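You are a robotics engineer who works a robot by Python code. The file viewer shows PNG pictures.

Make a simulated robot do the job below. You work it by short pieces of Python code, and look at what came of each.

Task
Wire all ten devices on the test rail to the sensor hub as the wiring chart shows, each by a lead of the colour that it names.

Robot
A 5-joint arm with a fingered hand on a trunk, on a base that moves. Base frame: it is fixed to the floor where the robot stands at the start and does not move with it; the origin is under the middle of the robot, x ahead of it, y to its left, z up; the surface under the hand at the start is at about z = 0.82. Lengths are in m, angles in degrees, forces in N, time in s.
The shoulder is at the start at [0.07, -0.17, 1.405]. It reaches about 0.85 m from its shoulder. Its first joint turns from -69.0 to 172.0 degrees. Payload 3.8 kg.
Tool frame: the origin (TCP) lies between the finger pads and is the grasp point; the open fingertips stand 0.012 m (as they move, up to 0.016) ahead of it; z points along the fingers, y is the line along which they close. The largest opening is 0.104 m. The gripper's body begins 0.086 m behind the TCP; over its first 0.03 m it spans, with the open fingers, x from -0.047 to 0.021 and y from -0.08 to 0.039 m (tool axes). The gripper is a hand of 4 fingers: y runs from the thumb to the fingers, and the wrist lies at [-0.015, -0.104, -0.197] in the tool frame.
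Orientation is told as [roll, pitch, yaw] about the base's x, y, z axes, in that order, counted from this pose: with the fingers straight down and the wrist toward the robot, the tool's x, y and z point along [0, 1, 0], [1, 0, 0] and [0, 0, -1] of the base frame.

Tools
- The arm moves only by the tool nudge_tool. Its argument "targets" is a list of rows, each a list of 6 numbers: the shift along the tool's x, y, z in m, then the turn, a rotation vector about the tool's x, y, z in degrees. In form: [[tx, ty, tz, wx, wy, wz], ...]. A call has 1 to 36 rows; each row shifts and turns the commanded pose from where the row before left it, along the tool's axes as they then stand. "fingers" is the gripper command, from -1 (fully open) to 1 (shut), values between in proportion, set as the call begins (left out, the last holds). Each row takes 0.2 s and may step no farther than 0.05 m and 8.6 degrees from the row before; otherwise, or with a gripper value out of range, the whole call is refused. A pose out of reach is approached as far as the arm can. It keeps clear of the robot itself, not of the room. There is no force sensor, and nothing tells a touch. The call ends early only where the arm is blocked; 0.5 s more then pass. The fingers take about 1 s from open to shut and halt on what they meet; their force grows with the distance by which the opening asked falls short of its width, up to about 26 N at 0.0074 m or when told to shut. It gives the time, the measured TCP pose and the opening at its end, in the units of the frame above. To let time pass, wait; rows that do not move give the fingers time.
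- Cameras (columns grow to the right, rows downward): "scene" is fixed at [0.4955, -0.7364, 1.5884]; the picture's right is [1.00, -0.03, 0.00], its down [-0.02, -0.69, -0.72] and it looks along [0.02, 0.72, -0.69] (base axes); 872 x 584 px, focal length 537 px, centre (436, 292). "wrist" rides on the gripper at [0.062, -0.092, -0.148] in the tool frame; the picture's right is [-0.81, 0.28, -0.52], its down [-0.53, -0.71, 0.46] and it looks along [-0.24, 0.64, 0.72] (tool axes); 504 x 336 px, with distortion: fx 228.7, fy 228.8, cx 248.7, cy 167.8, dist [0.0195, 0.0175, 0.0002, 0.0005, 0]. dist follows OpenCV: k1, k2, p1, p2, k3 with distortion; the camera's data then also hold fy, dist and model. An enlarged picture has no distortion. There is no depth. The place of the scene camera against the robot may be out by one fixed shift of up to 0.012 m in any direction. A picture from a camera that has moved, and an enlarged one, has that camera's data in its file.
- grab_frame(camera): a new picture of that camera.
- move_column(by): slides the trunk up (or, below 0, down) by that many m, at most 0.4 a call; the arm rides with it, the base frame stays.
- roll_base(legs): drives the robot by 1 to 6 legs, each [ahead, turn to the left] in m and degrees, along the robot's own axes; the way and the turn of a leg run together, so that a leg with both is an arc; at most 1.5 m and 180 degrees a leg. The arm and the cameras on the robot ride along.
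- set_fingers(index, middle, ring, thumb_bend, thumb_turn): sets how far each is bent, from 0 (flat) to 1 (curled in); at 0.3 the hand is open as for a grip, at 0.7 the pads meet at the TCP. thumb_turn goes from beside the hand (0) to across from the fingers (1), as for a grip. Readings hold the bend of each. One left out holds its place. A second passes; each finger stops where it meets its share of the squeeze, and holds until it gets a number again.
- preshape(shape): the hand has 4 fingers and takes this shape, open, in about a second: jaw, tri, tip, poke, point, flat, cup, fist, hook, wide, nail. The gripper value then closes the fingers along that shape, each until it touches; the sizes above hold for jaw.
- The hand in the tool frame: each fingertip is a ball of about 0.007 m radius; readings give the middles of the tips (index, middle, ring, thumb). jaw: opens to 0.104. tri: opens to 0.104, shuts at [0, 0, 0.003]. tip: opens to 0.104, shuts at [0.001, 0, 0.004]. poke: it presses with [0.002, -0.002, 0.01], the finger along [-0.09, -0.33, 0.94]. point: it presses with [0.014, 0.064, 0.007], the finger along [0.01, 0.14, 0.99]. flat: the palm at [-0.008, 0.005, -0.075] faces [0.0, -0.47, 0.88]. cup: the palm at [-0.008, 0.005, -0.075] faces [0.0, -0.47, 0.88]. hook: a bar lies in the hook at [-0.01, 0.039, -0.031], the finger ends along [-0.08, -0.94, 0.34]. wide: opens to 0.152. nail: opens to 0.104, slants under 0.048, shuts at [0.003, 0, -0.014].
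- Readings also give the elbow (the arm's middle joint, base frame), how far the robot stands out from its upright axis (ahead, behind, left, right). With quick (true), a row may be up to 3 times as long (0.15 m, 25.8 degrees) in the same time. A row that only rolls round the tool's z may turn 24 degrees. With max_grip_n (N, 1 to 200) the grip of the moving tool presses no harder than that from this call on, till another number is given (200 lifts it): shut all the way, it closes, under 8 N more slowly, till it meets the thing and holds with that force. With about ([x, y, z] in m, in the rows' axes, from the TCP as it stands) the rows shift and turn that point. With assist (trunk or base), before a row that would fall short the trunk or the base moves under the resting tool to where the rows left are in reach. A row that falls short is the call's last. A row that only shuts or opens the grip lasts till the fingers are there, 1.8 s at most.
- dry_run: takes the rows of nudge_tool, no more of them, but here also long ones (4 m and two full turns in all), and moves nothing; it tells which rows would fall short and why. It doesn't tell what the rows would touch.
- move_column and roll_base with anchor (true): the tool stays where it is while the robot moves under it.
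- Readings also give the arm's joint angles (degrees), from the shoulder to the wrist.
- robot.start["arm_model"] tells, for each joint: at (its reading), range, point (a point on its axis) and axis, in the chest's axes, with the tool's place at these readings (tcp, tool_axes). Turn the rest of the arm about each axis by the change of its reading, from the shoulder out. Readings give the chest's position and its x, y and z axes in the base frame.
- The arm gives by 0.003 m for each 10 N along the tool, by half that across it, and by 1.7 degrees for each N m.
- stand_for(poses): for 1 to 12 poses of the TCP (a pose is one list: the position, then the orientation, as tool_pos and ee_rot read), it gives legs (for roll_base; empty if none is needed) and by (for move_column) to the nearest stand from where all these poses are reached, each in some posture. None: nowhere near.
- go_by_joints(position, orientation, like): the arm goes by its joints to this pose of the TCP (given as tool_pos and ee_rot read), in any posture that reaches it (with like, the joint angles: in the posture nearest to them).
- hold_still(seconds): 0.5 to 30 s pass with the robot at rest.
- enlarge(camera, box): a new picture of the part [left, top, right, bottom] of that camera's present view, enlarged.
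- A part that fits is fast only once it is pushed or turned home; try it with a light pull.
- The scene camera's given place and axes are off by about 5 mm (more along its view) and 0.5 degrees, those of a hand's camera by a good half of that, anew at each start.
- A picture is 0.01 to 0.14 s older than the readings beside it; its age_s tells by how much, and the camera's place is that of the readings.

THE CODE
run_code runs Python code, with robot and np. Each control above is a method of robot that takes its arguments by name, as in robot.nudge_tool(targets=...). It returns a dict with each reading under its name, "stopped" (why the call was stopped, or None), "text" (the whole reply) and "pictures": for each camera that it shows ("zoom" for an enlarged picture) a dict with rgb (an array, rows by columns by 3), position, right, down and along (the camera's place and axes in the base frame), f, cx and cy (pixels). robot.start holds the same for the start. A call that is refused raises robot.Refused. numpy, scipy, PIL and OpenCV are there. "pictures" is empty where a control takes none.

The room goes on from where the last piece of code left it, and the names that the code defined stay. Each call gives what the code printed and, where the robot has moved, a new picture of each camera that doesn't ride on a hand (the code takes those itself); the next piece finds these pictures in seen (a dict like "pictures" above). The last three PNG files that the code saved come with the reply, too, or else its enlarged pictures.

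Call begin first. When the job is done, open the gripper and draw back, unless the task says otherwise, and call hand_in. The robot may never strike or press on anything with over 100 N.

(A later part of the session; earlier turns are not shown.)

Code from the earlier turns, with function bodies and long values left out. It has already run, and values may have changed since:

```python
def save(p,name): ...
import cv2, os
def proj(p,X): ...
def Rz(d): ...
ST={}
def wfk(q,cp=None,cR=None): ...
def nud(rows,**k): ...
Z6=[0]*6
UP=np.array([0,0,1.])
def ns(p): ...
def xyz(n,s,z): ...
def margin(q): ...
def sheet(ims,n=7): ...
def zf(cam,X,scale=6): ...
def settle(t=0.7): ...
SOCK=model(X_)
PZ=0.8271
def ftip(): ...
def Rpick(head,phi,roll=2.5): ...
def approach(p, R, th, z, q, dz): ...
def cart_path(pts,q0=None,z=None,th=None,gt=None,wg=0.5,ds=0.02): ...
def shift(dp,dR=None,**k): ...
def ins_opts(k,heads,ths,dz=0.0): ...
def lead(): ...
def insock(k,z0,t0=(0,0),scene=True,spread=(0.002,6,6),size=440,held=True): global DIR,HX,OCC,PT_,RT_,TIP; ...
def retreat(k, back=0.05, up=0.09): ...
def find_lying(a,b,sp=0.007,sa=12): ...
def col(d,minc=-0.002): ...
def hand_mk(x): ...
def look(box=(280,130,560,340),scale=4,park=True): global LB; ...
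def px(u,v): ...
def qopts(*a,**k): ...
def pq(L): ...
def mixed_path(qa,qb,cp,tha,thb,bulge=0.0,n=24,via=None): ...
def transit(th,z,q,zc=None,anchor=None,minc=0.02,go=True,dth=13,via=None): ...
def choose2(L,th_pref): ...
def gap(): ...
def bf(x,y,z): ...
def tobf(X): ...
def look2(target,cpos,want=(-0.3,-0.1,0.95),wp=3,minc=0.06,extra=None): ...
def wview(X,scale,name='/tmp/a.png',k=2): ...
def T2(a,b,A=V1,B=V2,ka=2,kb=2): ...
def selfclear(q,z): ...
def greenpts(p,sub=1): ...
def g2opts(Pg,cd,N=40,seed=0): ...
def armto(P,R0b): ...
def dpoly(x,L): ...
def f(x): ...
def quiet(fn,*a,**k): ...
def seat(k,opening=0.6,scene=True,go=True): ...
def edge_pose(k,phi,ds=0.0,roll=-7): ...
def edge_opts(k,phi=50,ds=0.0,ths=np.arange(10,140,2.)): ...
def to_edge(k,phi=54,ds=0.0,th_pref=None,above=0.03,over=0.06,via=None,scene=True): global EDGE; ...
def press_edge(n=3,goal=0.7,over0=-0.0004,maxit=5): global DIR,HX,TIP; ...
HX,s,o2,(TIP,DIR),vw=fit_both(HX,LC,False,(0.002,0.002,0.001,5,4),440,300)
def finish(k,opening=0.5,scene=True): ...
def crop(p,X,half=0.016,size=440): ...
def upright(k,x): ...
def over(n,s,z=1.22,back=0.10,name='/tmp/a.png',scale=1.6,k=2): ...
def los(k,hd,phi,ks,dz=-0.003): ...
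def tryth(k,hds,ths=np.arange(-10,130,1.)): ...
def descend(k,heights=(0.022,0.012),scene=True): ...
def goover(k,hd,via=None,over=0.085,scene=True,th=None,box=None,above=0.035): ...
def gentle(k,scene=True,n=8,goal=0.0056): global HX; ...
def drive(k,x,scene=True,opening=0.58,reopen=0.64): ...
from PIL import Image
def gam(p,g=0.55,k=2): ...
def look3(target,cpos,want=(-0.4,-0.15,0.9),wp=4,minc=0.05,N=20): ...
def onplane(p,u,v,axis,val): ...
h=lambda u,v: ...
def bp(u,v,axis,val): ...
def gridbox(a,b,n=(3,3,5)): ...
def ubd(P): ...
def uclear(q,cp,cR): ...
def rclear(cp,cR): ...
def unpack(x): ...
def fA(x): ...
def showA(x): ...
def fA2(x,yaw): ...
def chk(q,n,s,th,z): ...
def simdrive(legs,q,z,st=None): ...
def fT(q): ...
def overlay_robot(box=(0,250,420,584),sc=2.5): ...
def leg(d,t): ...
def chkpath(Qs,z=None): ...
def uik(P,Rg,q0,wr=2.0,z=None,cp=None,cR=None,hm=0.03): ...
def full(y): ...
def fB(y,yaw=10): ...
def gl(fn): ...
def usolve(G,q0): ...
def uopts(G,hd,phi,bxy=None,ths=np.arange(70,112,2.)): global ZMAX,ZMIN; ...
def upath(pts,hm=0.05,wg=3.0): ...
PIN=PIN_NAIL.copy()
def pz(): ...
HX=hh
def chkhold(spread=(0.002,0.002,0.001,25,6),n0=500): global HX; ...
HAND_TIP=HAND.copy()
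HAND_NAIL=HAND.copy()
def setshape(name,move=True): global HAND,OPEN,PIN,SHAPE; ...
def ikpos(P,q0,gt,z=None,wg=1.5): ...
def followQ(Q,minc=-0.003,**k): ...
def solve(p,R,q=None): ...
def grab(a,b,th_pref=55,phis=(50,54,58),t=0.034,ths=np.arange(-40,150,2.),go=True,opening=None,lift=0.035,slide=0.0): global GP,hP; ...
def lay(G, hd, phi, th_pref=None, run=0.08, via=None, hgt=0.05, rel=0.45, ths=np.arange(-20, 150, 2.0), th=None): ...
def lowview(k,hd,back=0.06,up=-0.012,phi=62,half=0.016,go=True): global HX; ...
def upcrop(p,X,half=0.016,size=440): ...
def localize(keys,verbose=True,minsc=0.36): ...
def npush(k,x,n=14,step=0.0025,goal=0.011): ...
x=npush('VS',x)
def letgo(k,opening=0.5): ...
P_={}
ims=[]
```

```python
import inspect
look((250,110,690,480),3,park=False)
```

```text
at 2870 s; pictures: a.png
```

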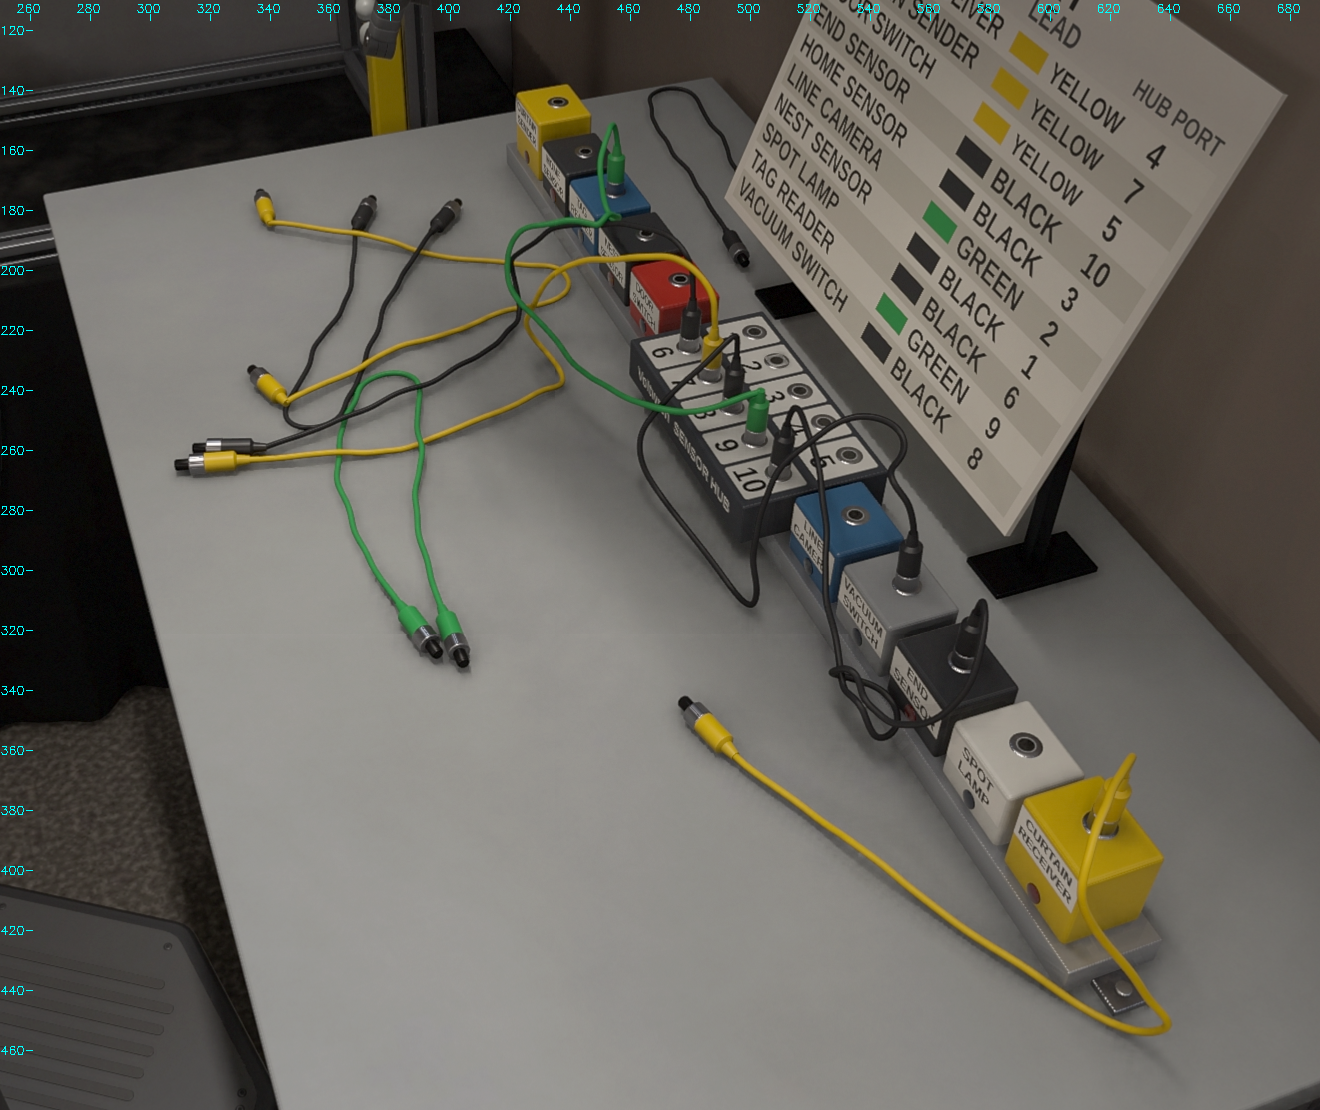

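```python
p=over(0.38,0.05,z=1.15,back=0.05,scale=2.4)
print(p['rgb'].shape,ST['q'],ns(ST['p']))
print(np.round(HAND_TIP,3)); print(np.round(HAND_NAIL,3))
```

```text
look (np.float64(0.012884899899477756), array([ -29.0392,    4.6658,  132.063 , -107.1765,  135.9048]), np.float64(0.1480954843115314)) tool [ 0.234 -0.184  0.974] cam [ 0.28  -0.226  1.149]
(332, 504, 3) [ -28.7    4.7  132.3 -107.9  135.8] [0.2639 0.0376 0.9763]
[[ 0.001  0.018  0.004  0.008]
 [ 0.001 -0.018  0.004  0.008]
 [ 0.001  0.025 -0.016  0.01 ]
 [ 0.002  0.031 -0.038  0.011]
 [ 0.004  0.029 -0.062  0.012]
 [ 0.001 -0.03  -0.015  0.011]
 [ 0.002 -0.038 -0.03   0.011]
 [ 0.003 -0.042 -0.048  0.013]
 [ 0.007 -0.038 -0.068  0.016]
 [ 0.008 -0.036 -0.09   0.018]
 [-0.01   0.016 -0.031  0.011]
 [-0.01   0.    -0.033  0.009]
 [-0.028  0.016 -0.036  0.011]
 [-0.026 -0.002 -0.038  0.009]
 [-0.026  0.022 -0.085  0.019]
 [ 0.002  0.022 -0.085  0.02 ]
 [-0.012 -0.015 -0.115  0.034]
 [-0.013 -0.06  -0.145  0.038]
 [ 0.066 -0.094 -0.158  0.022]
 [-0.015 -0.104 -0.197  0.048]]
[[ 0.003  0.018 -0.014  0.007]
 [ 0.002 -0.018 -0.014  0.007]
 [ 0.003  0.031 -0.027  0.01 ]
 [ 0.003  0.037 -0.047  0.011]
 [ 0.004  0.032 -0.066  0.012]
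 [ 0.002 -0.035 -0.025  0.01 ]
 [ 0.002 -0.043 -0.038  0.011]
 [ 0.003 -0.044 -0.053  0.013]
 [ 0.007 -0.038 -0.07   0.016]
 [ 0.008 -0.036 -0.09   0.018]
 [-0.01   0.014 -0.042  0.011]
 [-0.01  -0.004 -0.047  0.008]
 [-0.027  0.013 -0.048  0.011]
 [-0.025 -0.007 -0.055  0.008]
 [-0.026  0.022 -0.085  0.019]
 [ 0.002  0.022 -0.085  0.02 ]
 [-0.012 -0.015 -0.115  0.034]
 [-0.013 -0.06  -0.145  0.038]
 [ 0.066 -0.094 -0.158  0.022]
 [-0.015 -0.104 -0.197  0.048]]
at 2876 s; pictures: scene, a.png
```

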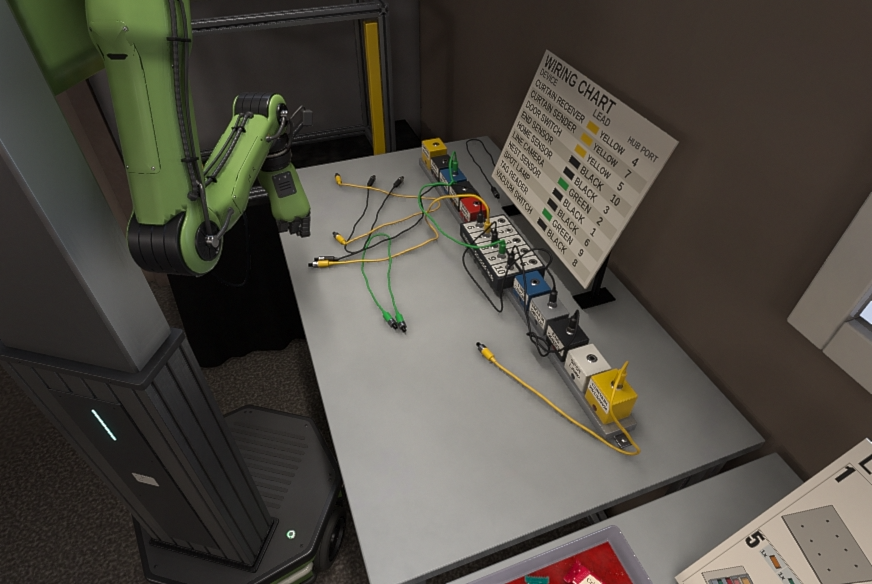

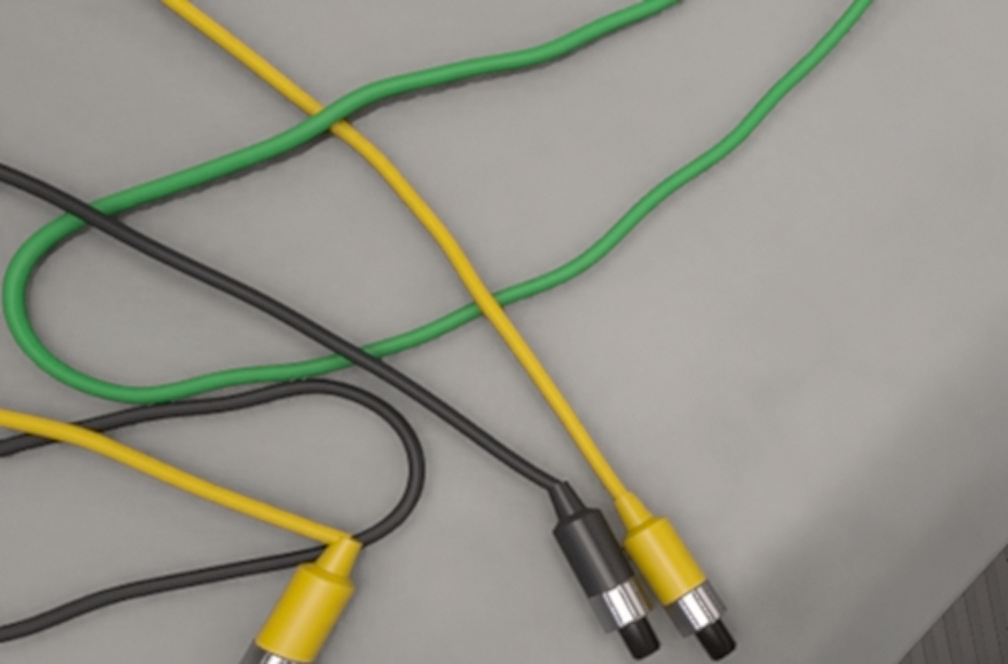

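```python
pv=p
def tp(u,v,z=0.824,k=2,p=None): return onplane(pv if p is None else p,u/k,v/k,2,z)
for nm,(u,v) in dict(gap=(490,395),kb=(565,490),yb=(625,500),kbody=(590,560),ybody=(672,565),ytip=(715,645),g=(430,335)).items(): print(nm,np.round(tp(u,v,0.826),4))
setshape('tip'); nud([Z6],fingers=1,max_grip_n=20); print(ftip())
P0=xyz(*tp(490,395,0.826)[:2],PZ)
for h in(85,100,115):
    L=qopts(P0,h,90,np.arange(-20,140,2.)); print(h); pq(L[::3])
```

```text
gap [0.3765 0.0678 0.826 ]
kb [0.3445 0.0727 0.826 ]
yb [0.3313 0.0636 0.826 ]
kbody [0.326  0.0819 0.826 ]
ybody [0.3091 0.0678 0.826 ]
ytip [0.2842 0.0759 0.826 ]
g [0.3982 0.067  0.826 ]
[ 1.8  3.5  3.7 -0.2 -8.2  2.3]
85
  th 98 z 1.292 [ -36.   37.  133. -111.  121.] m 4 g 2.2
  th 104 z 1.342 [ -41.   36.  124. -100.  129.] m 14 g 2.4
  th 110 z 1.384 [-45.  34. 116. -92. 135.] m 21 g 2.5
100
  th 98 z 1.274 [ -42.   44.  138. -103.  116.] m 5 g 3.0
  th 104 z 1.305 [-50.  45. 133. -96. 126.] m 11 g 3.3
  th 110 z 1.328 [-56.  46. 129. -90. 134.] m 10 g 3.5
  th 116 z 1.345 [-61.  45. 125. -85. 142.] m 5 g 3.6
115
at 2880 s; pictures: scene
```

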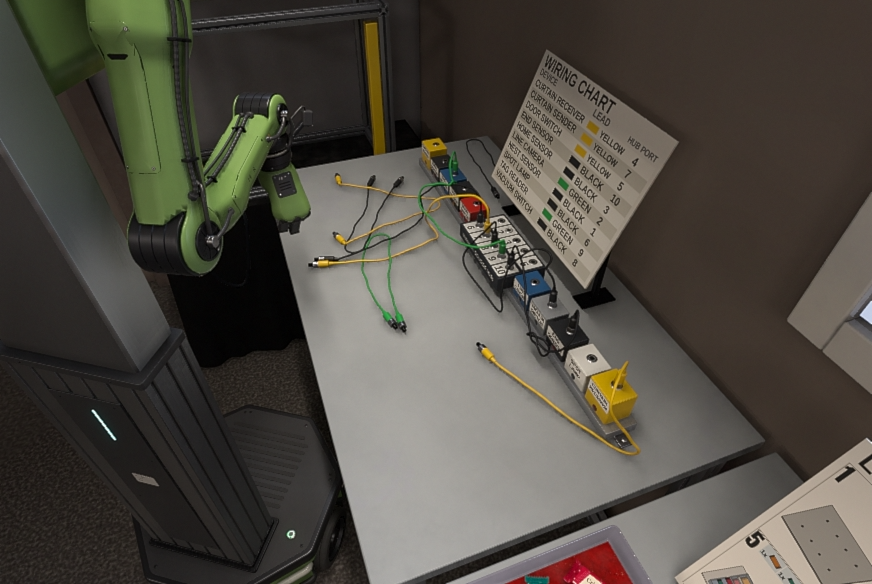

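```python
P0=xyz(0.379,0.0677,PZ); R=Rpick(100,90); L=qopts(P0,100,90,np.arange(96,116,1.)); opt=choose2(L,104); pq([opt])
approach(P0-R@PIN,R,opt[0],opt[1],opt[2],0.02); settle(0.5)
def mark(p,pts,k=2):
    im=cv2.resize(np.clip(255*(p['rgb']/255.)**0.7,0,255).astype(np.uint8),None,fx=k,fy=k,interpolation=cv2.INTER_CUBIC)
    for X in pts:
        u,v=proj(p,X); cv2.circle(im,(int(u*k+k/2),int(v*k+k/2)),4,(255,0,0),1)
    return im
T=ST['p']+ST['R']@PIN; p=zf('wrist',P0,3.0); save(mark(p,[T,np.r_[T[:2],0.823]]),'/tmp/a.png'); print(ns(T))
```

```text
th 106 z 1.317 [-52.  45. 131. -93. 129.] m 13 g 3.4
[0.3796 0.0674 0.8472]
at 2889 s; pictures: scene, a.png
```

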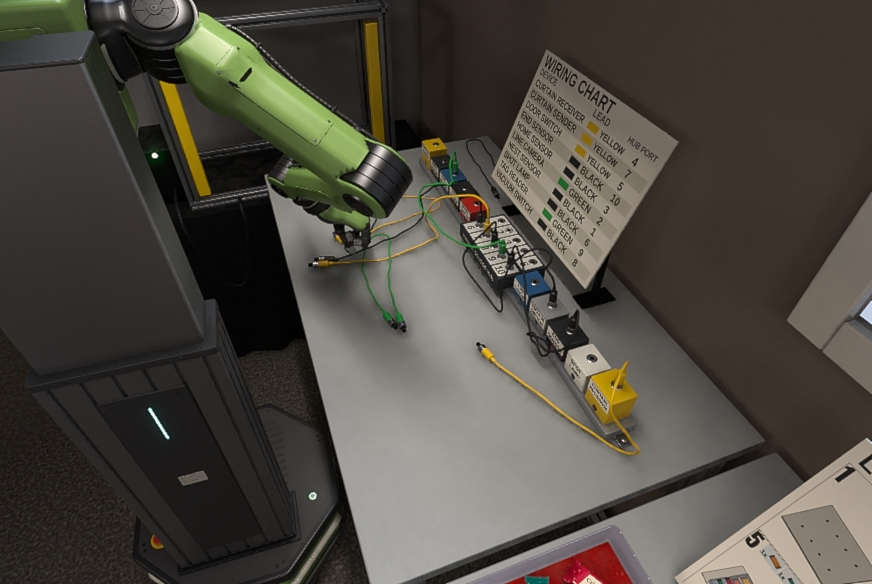

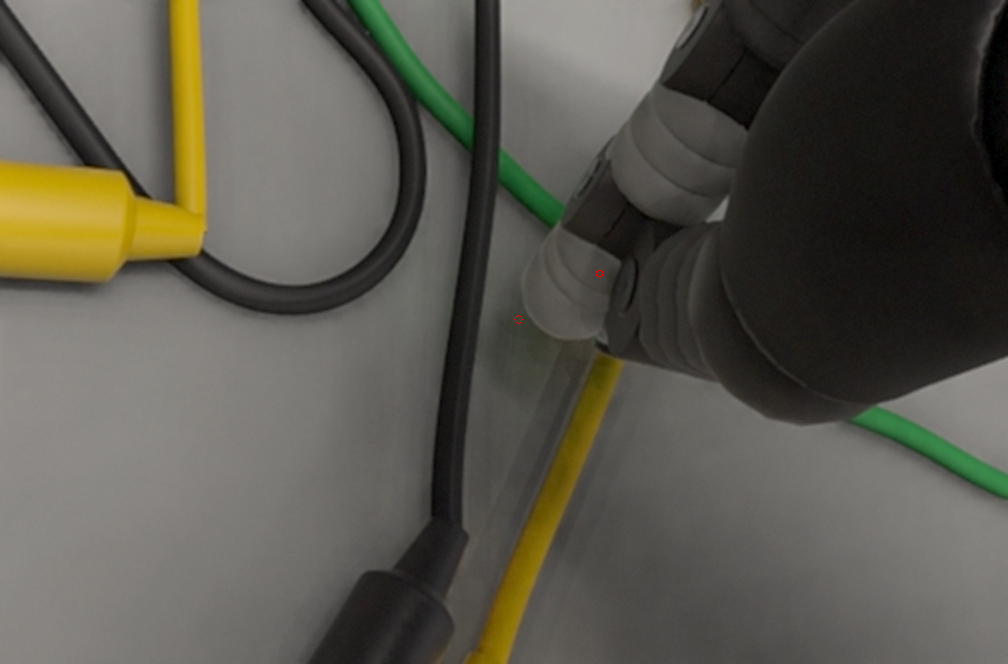

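```python
def pinpos(): return ST['p']+ST['R']@PIN
shift(xyz(-0.003,-0.0015,0)); col(PZ+0.0008-pinpos()[2]); settle(0.5); print(ns(pinpos()))
z=pinpos()[2]
Q=cart_path([xyz(0.360,0.058,z)-ST['R']@PIN,xyz(0.340,0.045,z)-ST['R']@PIN,xyz(0.325,0.020,z)-ST['R']@PIN],gt=np.array([0,0,1.]),wg=1.0,ds=0.008)
```

```text
[0.3754 0.0657 0.8288]
  wp [0.36  0.057 0.832] err 0.000 [-52.  43. 134. -96. 128.] g [0.01 0.07 1.  ] clear -0.001 lim 10
  wp [0.34  0.045 0.832] err 0.000 [ -48.   36.  135. -105.  128.] g [0.05 0.07 1.  ] clear -0.001 lim 9
  wp [0.326 0.02  0.829] err 0.003 [ -50.   35.  135. -106.  117.] g [0.2  0.1  0.98] clear -0.004 lim 9
at 2894 s; pictures: scene
```

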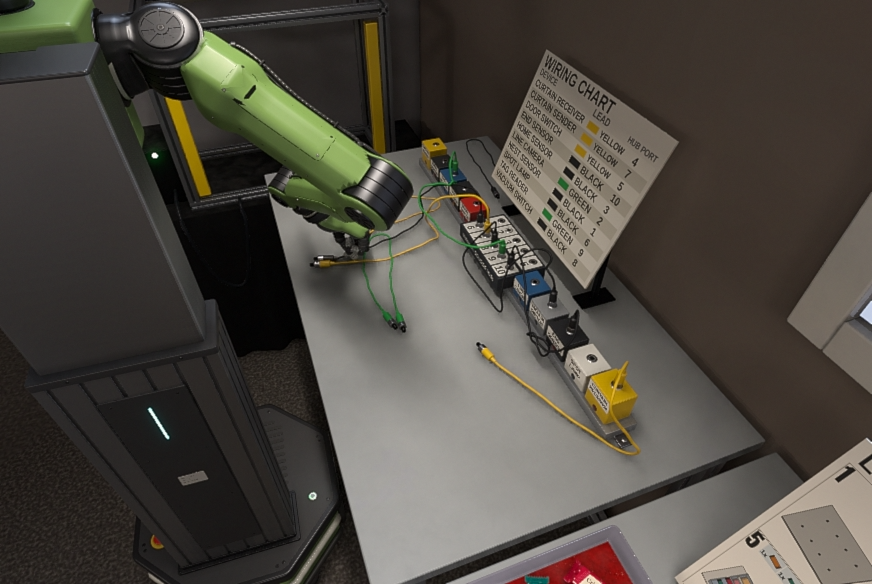

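```python
Q=cart_path([xyz(0.360,0.058,z)-ST['R']@PIN,xyz(0.345,0.045,z)-ST['R']@PIN,xyz(0.343,0.020,z)-ST['R']@PIN],gt=np.array([0.1,0.07,1.]),wg=0.3,ds=0.008)
print([round(wfk(q)[0][2],4) for q in Q])
assert min(wfk(q)[0][2] for q in Q)>0.8312
followQ(Q,step=0.006); settle(0.5); print(ns(pinpos()))
p=zf('wrist',xyz(0.33,0.055,PZ),2.0); save(mark(p,[]),'/tmp/a.png')
```

```text
wp [0.36  0.057 0.832] err 0.000 [-53.  44. 134. -95. 128.] g [0.01 0.08 1.  ] clear -0.001 lim 10
  wp [0.345 0.044 0.832] err 0.000 [ -49.   38.  135. -103.  126.] g [0.07 0.07 1.  ] clear -0.001 lim 9
  wp [0.343 0.019 0.832] err 0.000 [ -51.   37.  135. -105.  123.] g [0.15 0.05 0.99] clear -0.000 lim 9
[np.float64(0.8311), np.float64(0.8317), np.float64(0.8323), np.float64(0.8321), np.float64(0.8319), np.float64(0.832), np.float64(0.8321), np.float64(0.8321), np.float64(0.832), np.float64(0.8319)]
Traceback (most recent call last):
  File "code352", line 3, in <module>
    assert min(wfk(q)[0][2] for q in Q)>0.8312
           ^^^^^^^^^^^^^^^^^^^^^^^^^^^^^^^^^^^
AssertionError
at 2894 s; pictures: none, as the robot has not moved
```

```python
followQ(Q,step=0.006); settle(0.5); print(ns(pinpos()))
p=zf('wrist',xyz(0.33,0.055,PZ),2.0); save(mark(p,[]),'/tmp/a.png')
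```

```text
[0.3421 0.0208 0.829 ]
at 2900 s; pictures: scene, a.png
```

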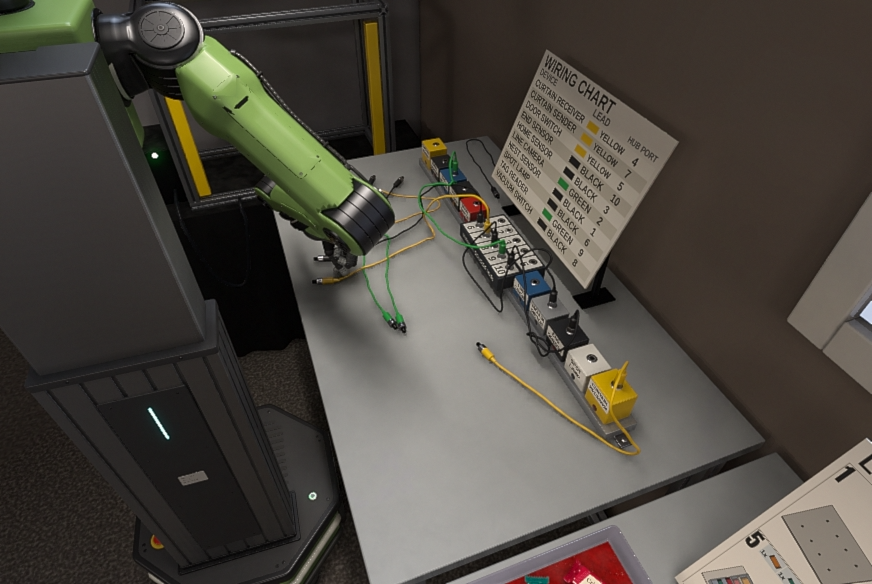

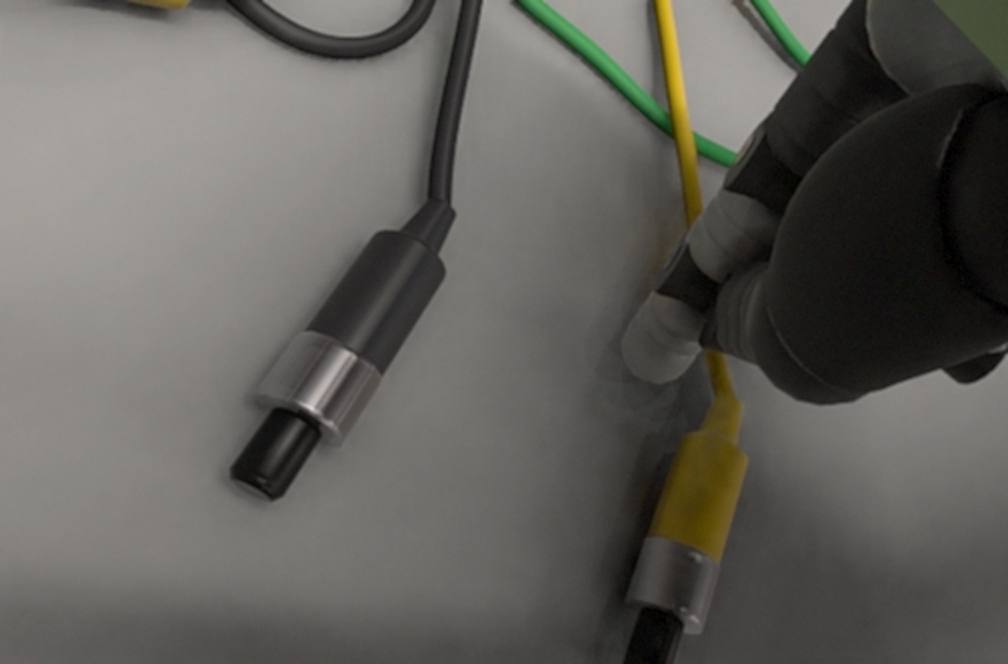

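```python
col(0.09); setshape('nail'); look((290,130,650,480),3)
G,h=P_['K3b']; print(ns(G),h)
for phi in(55,65,90,110,125,-55,-90):
    L=qopts(G,h,phi,np.arange(-40,175,3.)); print(phi,len(L)); pq(L[::3])
```

```text
[0.3278 0.0769 0.8271] -179.23078270253575
55 15
  th 74 z 1.174 [-53.  97. 129.  -2. 105.] m 12 g 2.2
  th 83 z 1.236 [-59.  81. 121.   2.  95.] m 6 g 2.4
  th 92 z 1.287 [-61.  67. 112.   7.  88.] m 4 g 2.4
  th 101 z 1.332 [-62.  55. 101.  14.  83.] m 4 g 2.3
  th 110 z 1.378 [-60.  44.  89.  22.  80.] m 6 g 2.1
65 13
  th 74 z 1.176 [-54. 100. 135. -15. 102.] m 8 g 2.2
  th 83 z 1.240 [-59.  82. 127. -12.  90.] m 6 g 2.4
  th 92 z 1.295 [-61.  66. 117.  -6.  81.] m 4 g 2.3
  th 101 z 1.347 [-61.  52. 106.   1.  75.] m 5 g 2.1
  th 110 z 1.402 [-58.  41.  91.  10.  71.] m 8 g 1.8
90 4
  th 89 z 1.256 [-56.  62. 137. -46.  60.] m 6 g 1.5
  th 98 z 1.393 [-50.  34. 110. -27.  40.] m 16 g 0.9
110 5
  th 50 z 1.329 [-22. -18. 117. -58. -60.] m 4 g 3.1
  th 59 z 1.345 [-24.  -8. 117. -54. -45.] m 14 g 0.8
125 0
-55 0
-90 0
at 2915 s; pictures: scene, a.png
```

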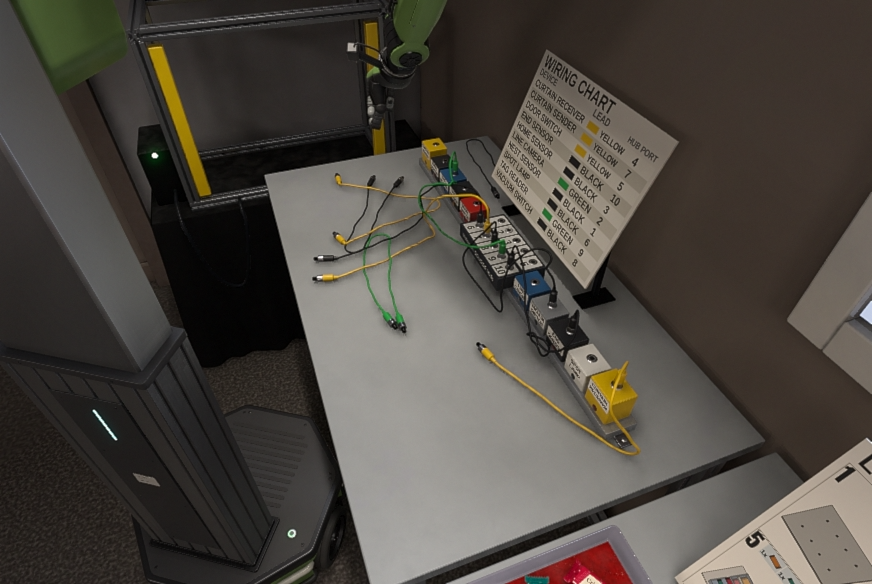

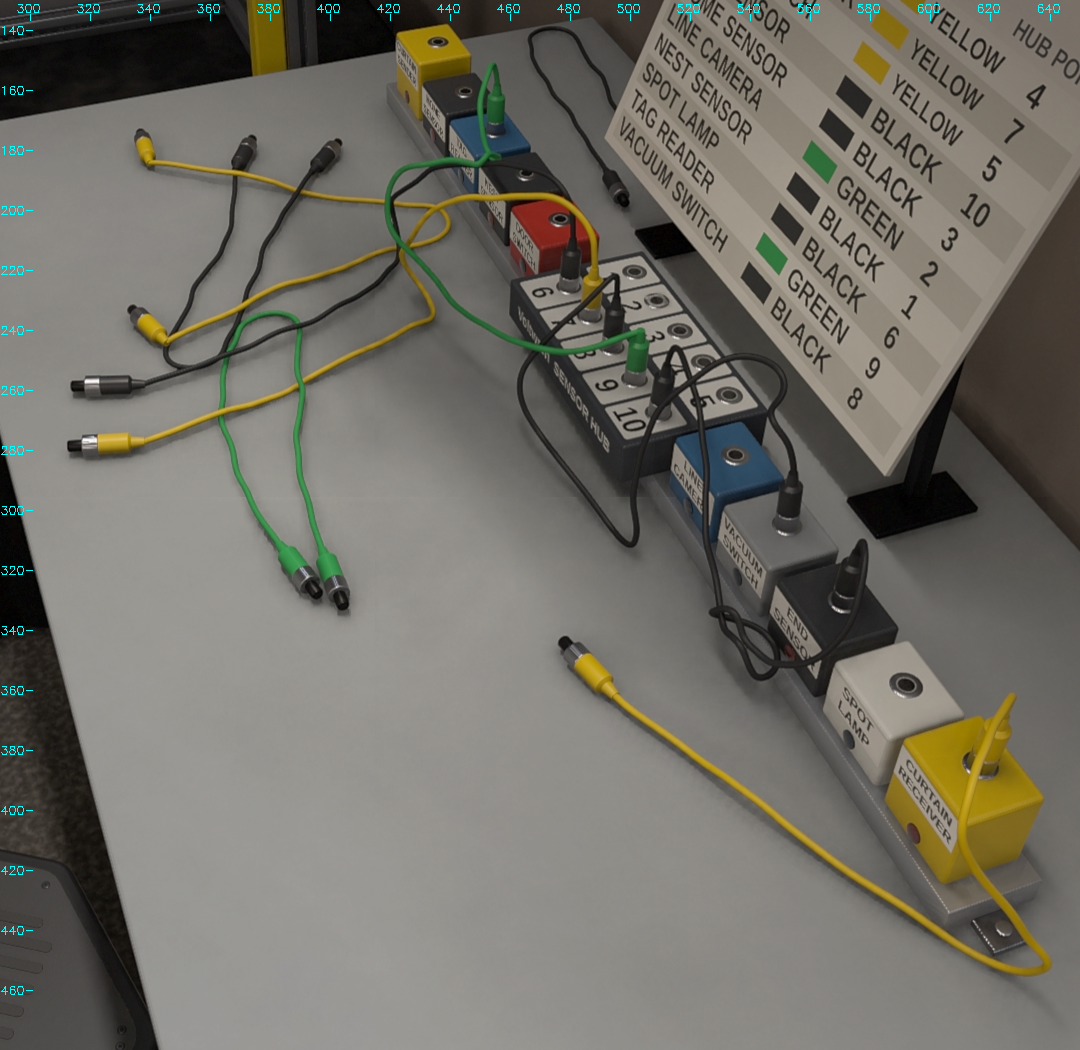

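```python
a,b=px(74,386),px(132,384)
G,h,o=find_lying(a,b)
for phi in(55,58): L=qopts(G,h,phi,np.arange(70,115,1.)); pq(L[::4])
o=grab(a,b,th_pref=82,phis=(55,58),t=0.033,ths=np.arange(70,115,1.))
```

```text
plug [0.3272 0.0806 0.8271] head -178.9 [2.16]
  th 75 z 1.177 [-54.  96. 129.  -2. 105.] m 12 g 2.2
  th 79 z 1.207 [-57.  89. 125.  -0. 100.] m 9 g 2.3
  th 83 z 1.233 [-59.  82. 121.   1.  96.] m 7 g 2.4
  th 87 z 1.256 [-60.  76. 117.   4.  92.] m 5 g 2.4
  th 91 z 1.279 [-61.  69. 113.   6.  89.] m 4 g 2.4
  th 95 z 1.300 [-62.  64. 109.   9.  87.] m 4 g 2.4
  th 99 z 1.320 [-62.  58. 104.  12.  85.] m 4 g 2.3
  th 103 z 1.340 [-61.  53.  99.  15.  83.] m 4 g 2.2
  th 107 z 1.360 [-61.  48.  94.  19.  81.] m 5 g 2.1
  th 111 z 1.381 [-59.  43.  88.  23.  80.] m 6 g 2.1
  th 74 z 1.171 [-53.  99. 131.  -6. 105.] m 12 g 2.2
  th 78 z 1.201 [-56.  91. 128.  -5. 100.] m 9 g 2.3
  th 82 z 1.228 [-58.  84. 124.  -3.  95.] m 7 g 2.4
  th 86 z 1.253 [-60.  77. 120.  -1.  91.] m 6 g 2.4
  th 90 z 1.276 [-61.  71. 116.   1.  88.] m 5 g 2.4
  th 94 z 1.298 [-62.  65. 112.   4.  85.] m 4 g 2.4
  th 98 z 1.319 [-62.  59. 107.   7.  83.] m 4 g 2.3
  th 102 z 1.340 [-61.  54. 102.  11.  81.] m 4 g 2.2
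  th 106 z 1.361 [-61.  49.  96.  14.  79.] m 5 g 2.1
  th 110 z 1.382 [-59.  44.  90.  18.  78.] m 6 g 2.0
  th 114 z 1.405 [-58.  39.  83.  22.  76.] m 8 g 1.9
plug [0.3272 0.0806 0.8271] head -178.9 [2.16]
phi 55
  th 79 z 1.207 [-57.  89. 125.  -0. 100.] m 9 g 2.3
 pick offset [ -2.3  -0.4 -18.6] head -179.5 [1.34]
 pick offset [ 0.1  0.6 -6.4] head -179.3 [1.53]
HX [33.5  2.6 -0.9 67.1 -5.4] [1.72] open 0.0054 [  3.3   9.  -10.3   3.6 -15.1 -14.7]
w -0.2 gap 24.1
  hold [33.4  1.5 -1.7 65.5 -3.7] [1.73] w -0.5 gap 23.8 [  2.6   8.7 -12.4   3.6 -15.1 -14.7]
at 2931 s; pictures: scene, a.png
```

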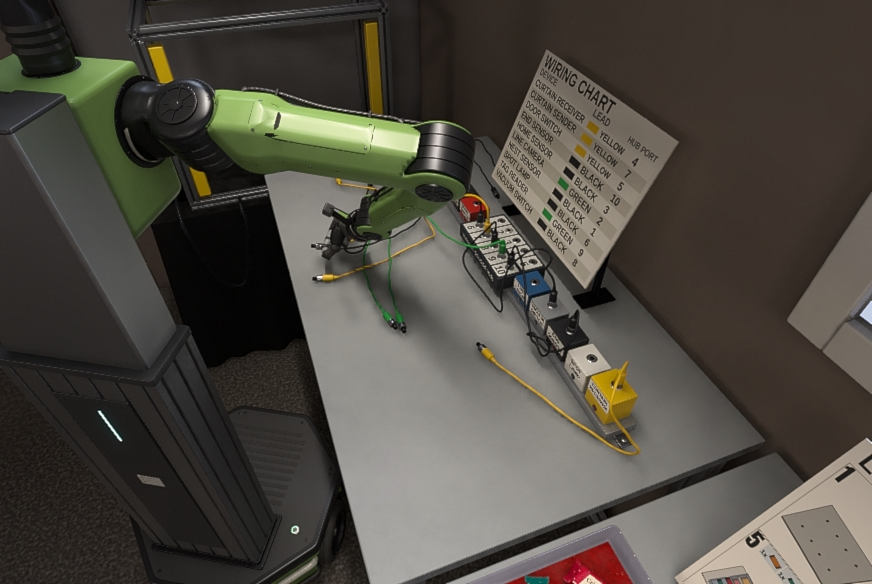

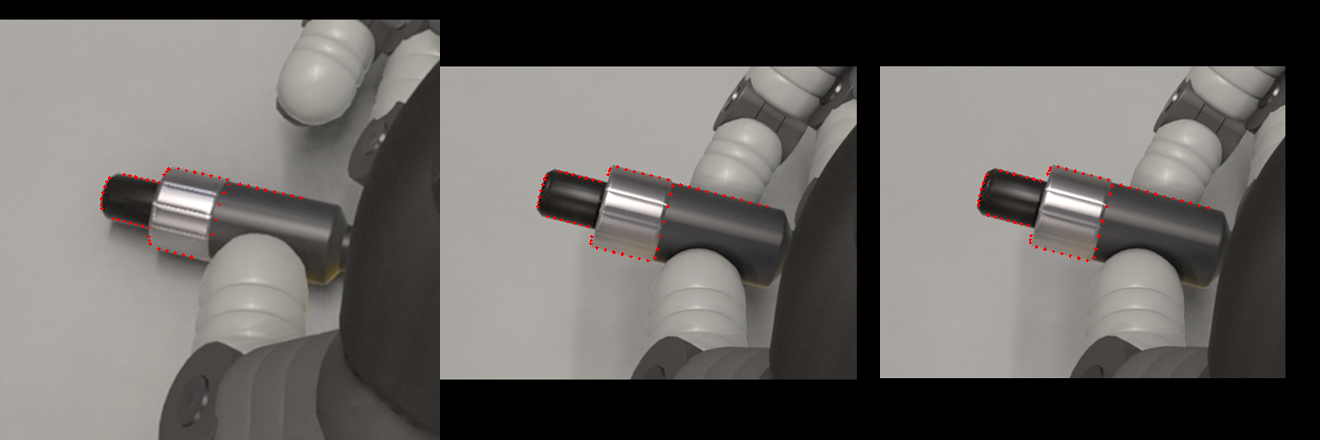

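```python
for hd in(-10,0,10,20,30):
    L=ins_opts('SL',[hd],np.arange(0,110,3.))
    print(hd,[(int(o['th']),round(o['z'],2),int(margin(o['q'])),round(o['g'],1),round(o['c']*1000)) for o in L])
```

```text
-10 [(42, np.float64(1.21), 47, np.float64(1.3), 4), (45, np.float64(1.26), 47, np.float64(1.5), 4), (48, np.float64(1.3), 48, np.float64(1.8), 4), (51, np.float64(1.33), 48, np.float64(2.1), 4), (54, np.float64(1.35), 39, np.float64(2.7), 4), (57, np.float64(1.37), 29, np.float64(4.2), 4)]
0 [(45, np.float64(1.21), 45, np.float64(1.6), 3), (48, np.float64(1.25), 45, np.float64(1.9), 3), (51, np.float64(1.28), 45, np.float64(2.2), 3), (54, np.float64(1.3), 40, np.float64(2.6), 3), (57, np.float64(1.32), 32, np.float64(3.5), 3)]
10 [(48, np.float64(1.18), 43, np.float64(1.8), 3), (51, np.float64(1.22), 43, np.float64(2.2), 3), (54, np.float64(1.24), 38, np.float64(2.6), 3), (57, np.float64(1.26), 31, np.float64(3.5), 3)]
20 [(60, np.float64(1.18), 19, np.float64(4.7), 3)]
30 []
at 2931 s; pictures: none, as the robot has not moved
```

```python
o=ins_opts('SL',[0],[51])[0]; qT=o['q']; print(np.round(qT),o['z'])
col(0.09); 
cp=np.r_[ST['cp'][:2],1.37]
Q=mixed_path(ST['q'].copy(),qT,cp,ST['th'],51,0,24,via=xyz(0.50,-0.16,0))
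for i in range(0,25,3):
    t=ST['th']+(51-ST['th'])*i/24; p,R=wfk(Q[i],cp,Rz(t)); print(i,round(t),np.round(ns(p),3),np.round(Q[i]),'d6 %.2f'%np.linalg.norm(p-SOCK['6']-UP*0.045),'plug dir',np.round(ns(R@hand_mk(HX)[1]),2))
```

```text
[-20.  68.  50.  48.  -7.] 1.2755727393204521
0 79 [0.32  0.083 0.979] [-57.  89. 125.  -0. 100.] d6 0.35 plug dir [-0.95  0.24  0.19]
3 75 [0.358 0.04  0.98 ] [-57.  93. 112.  25.  89.] d6 0.31 plug dir [-0.98 -0.01  0.19]
6 72 [ 0.406 -0.024  0.984] [-57.  91.  97.  47.  79.] d6 0.27 plug dir [-0.98 -0.12  0.16]
9 68 [ 0.455 -0.086  0.988] [-55.  88.  85.  60.  67.] d6 0.24 plug dir [-0.99 -0.14  0.  ]
12 65 [ 0.504 -0.148  0.992] [-52.  86.  74.  68.  54.] d6 0.24 plug dir [-0.97 -0.1  -0.24]
15 61 [ 0.554 -0.211  0.996] [-48.  84.  65.  70.  40.] d6 0.27 plug dir [-0.85 -0.04 -0.52]
18 58 [ 0.603 -0.275  1.   ] [-42.  81.  58.  68.  25.] d6 0.31 plug dir [-0.62  0.02 -0.78]
21 54 [ 0.649 -0.337  1.005] [-34.  76.  54.  60.   9.] d6 0.37 plug dir [-0.31  0.03 -0.95]
24 51 [ 0.695 -0.398  1.009] [-20.  68.  50.  48.  -7.] d6 0.43 plug dir [ 0. -0. -1.]
at 2933 s; pictures: scene
```

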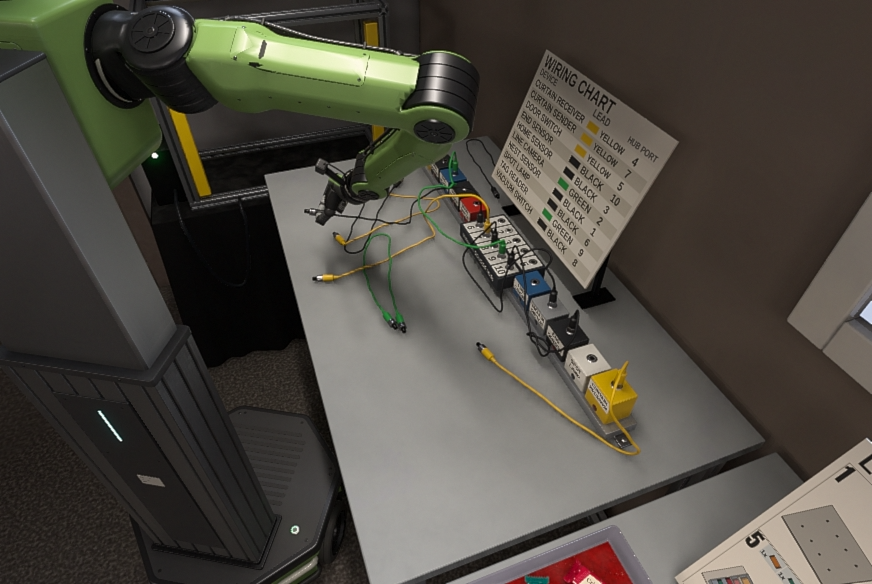

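```python
Q=mixed_path(ST['q'].copy(),qT,cp,ST['th'],51,0,24,via=xyz(0.43,-0.22,0))
for i in range(0,25,3):
    t=ST['th']+(51-ST['th'])*i/24; p,R=wfk(Q[i],cp,Rz(t)); print(i,round(t),np.round(ns(p),3),np.round(Q[i]),'d6 %.2f'%np.linalg.norm(p-SOCK['6']-UP*0.045),'plug dir',np.round(ns(R@hand_mk(HX)[1]),2))
transit(65,1.37,Q[12],1.37,minc=0.02); settle(0.5); print(gap(),ns(ST['p'])); look((290,130,650,480),3,park=False)
```

```text
0 79 [0.32  0.083 0.979] [-57.  89. 125.  -0. 100.] d6 0.35 plug dir [-0.95  0.24  0.19]
3 75 [0.325 0.014 0.98 ] [-61.  93. 112.  30.  90.] d6 0.34 plug dir [-0.95 -0.05  0.31]
6 72 [ 0.354 -0.065  0.984] [-63.  86.  97.  56.  80.] d6 0.33 plug dir [-0.93 -0.11  0.35]
9 68 [ 0.388 -0.141  0.988] [-63.  84.  83.  72.  69.] d6 0.33 plug dir [-0.96 -0.15  0.25]
12 65 [ 0.432 -0.208  0.991] [-62.  84.  71.  81.  57.] d6 0.33 plug dir [-0.99 -0.16  0.02]
15 61 [ 0.487 -0.267  0.995] [-57.  83.  60.  85.  43.] d6 0.35 plug dir [-0.94 -0.1  -0.31]
18 58 [ 0.551 -0.319  1.   ] [-49.  81.  52.  81.  27.] d6 0.37 plug dir [-0.74 -0.03 -0.67]
21 54 [ 0.619 -0.363  1.005] [-38.  77.  49.  69.  10.] d6 0.40 plug dir [-0.38  0.01 -0.92]
24 51 [ 0.695 -0.398  1.009] [-20.  68.  50.  48.  -7.] d6 0.43 plug dir [ 0. -0. -1.]
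 transit: zc 1.370 turns 2 clear 0.138 far 0.00 n 0.32..0.43 s -0.21..0.08 z 0.98..0.99
23.8 [ 0.4327 -0.2078  0.9904]
at 2943 s; pictures: scene, a.png
```

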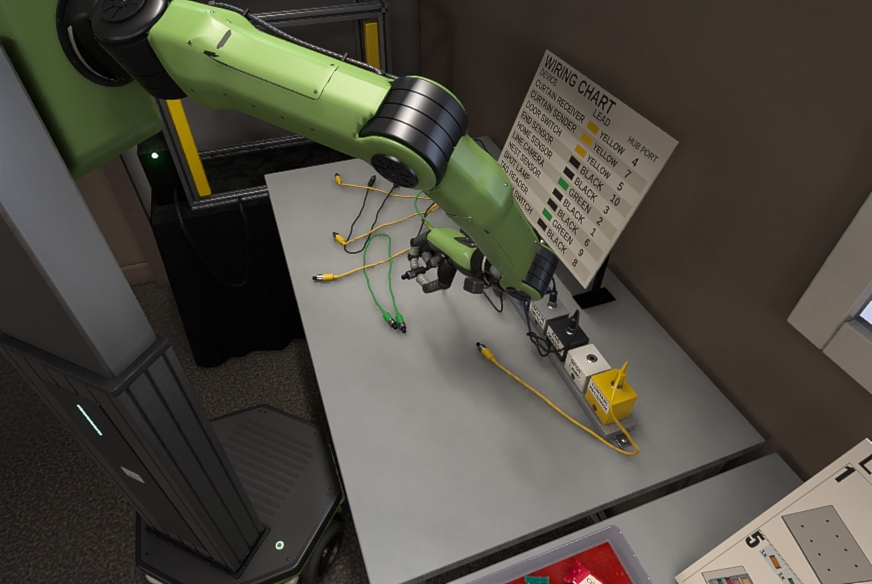

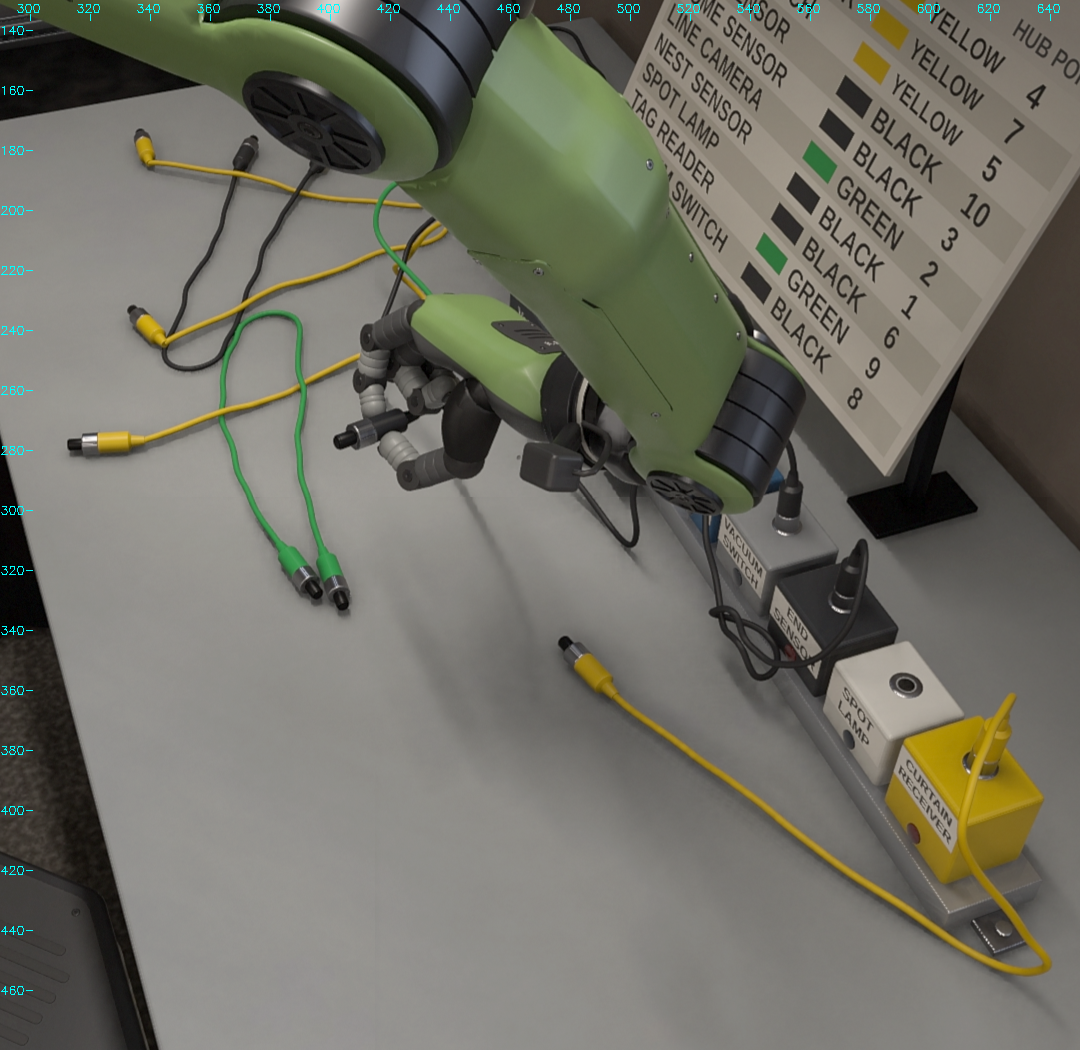

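```python
transit(58,1.37,Q[18],1.36,minc=0.02); settle(0.5); print(gap(),ns(ST['p'])); look((380,160,660,440),4,park=False); Image.open('/tmp/a.png').save('/tmp/c.png'); o=chkhold(); save(sheet(o,len(o)),'/tmp/a.png')
```

```text
transit: zc 1.360 turns 1 clear 0.131 far 0.00 n 0.43..0.55 s -0.32..-0.21 z 0.98..0.99
23.2 [ 0.5514 -0.3202  0.9897]
  hold [33.1  2.6 -1.5 77.2  0.1] [1.48] w 0.7 gap 23.4 [  2.6   8.7 -12.4   4.2 -14.7 -13.1]
at 2950 s; pictures: scene, c.png, a.png
```

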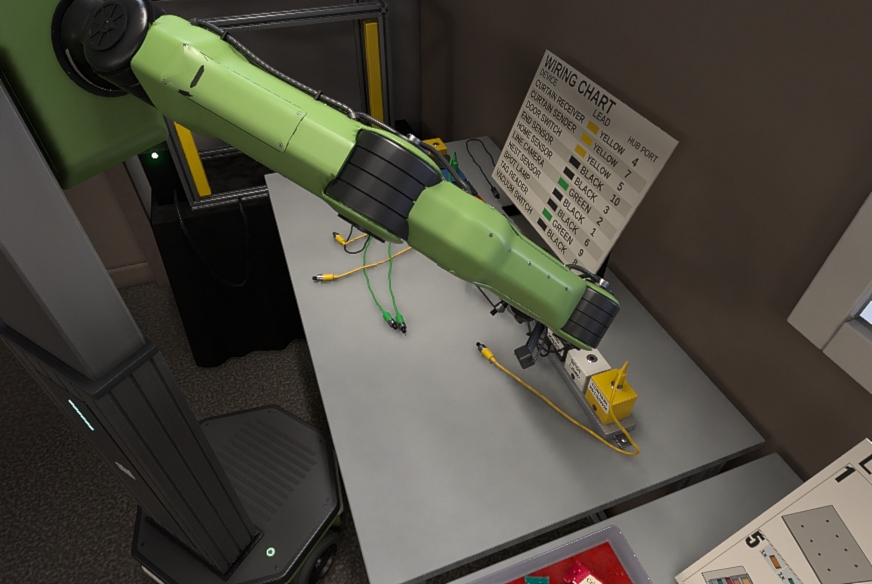

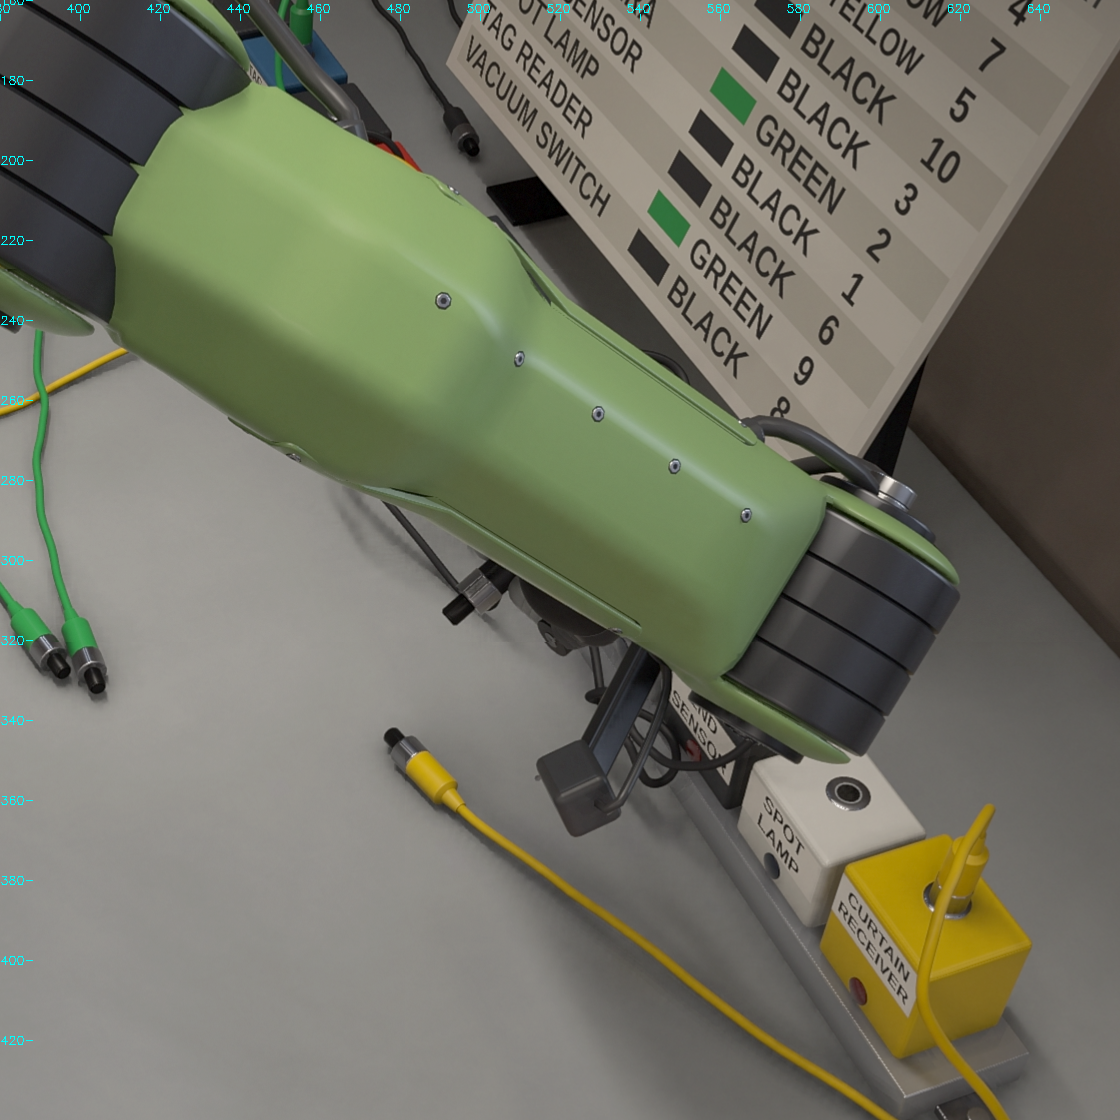

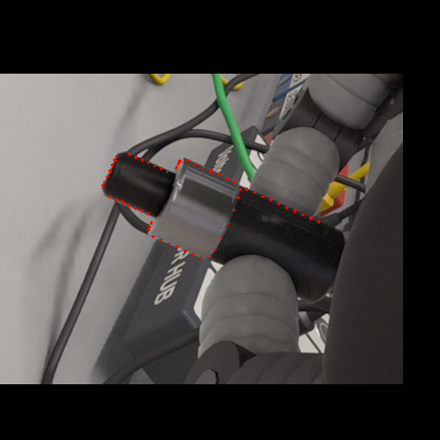

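```python
p=robot.grab_frame(camera='wrist')['pictures']['wrist']; save(mark(p,[],k=3),'/tmp/a.png')
for hd in(-20,-10,0,10):
    L=ins_opts('SL',[hd],np.arange(0,110,3.))
    print(hd,[(int(o['th']),float(round(o['z'],2)),int(margin(o['q'])),float(round(o['g'],1)),round(o['c']*1000)) for o in L])
```

```text
-20 [(42, 1.32, 60, 1.1, 6), (45, 1.37, 45, 1.6, 6), (48, 1.4, 31, 2.9, 6)]
-10 [(39, 1.19, 53, 1.0, 4), (42, 1.25, 53, 1.3, 4), (45, 1.3, 54, 1.6, 4), (48, 1.33, 46, 2.0, 4), (51, 1.36, 35, 2.9, 4), (54, 1.37, 24, 4.6, 4)]
0 [(42, 1.19, 50, 1.4, 3), (45, 1.24, 50, 1.7, 3), (48, 1.27, 50, 2.0, 3), (51, 1.3, 41, 2.5, 3), (54, 1.32, 32, 3.4, 3)]
10 [(48, 1.21, 48, 2.0, 3), (51, 1.24, 41, 2.5, 3), (54, 1.26, 33, 3.3, 2), (57, 1.27, 25, 4.4, 2)]
at 2950 s; pictures: a.png
```

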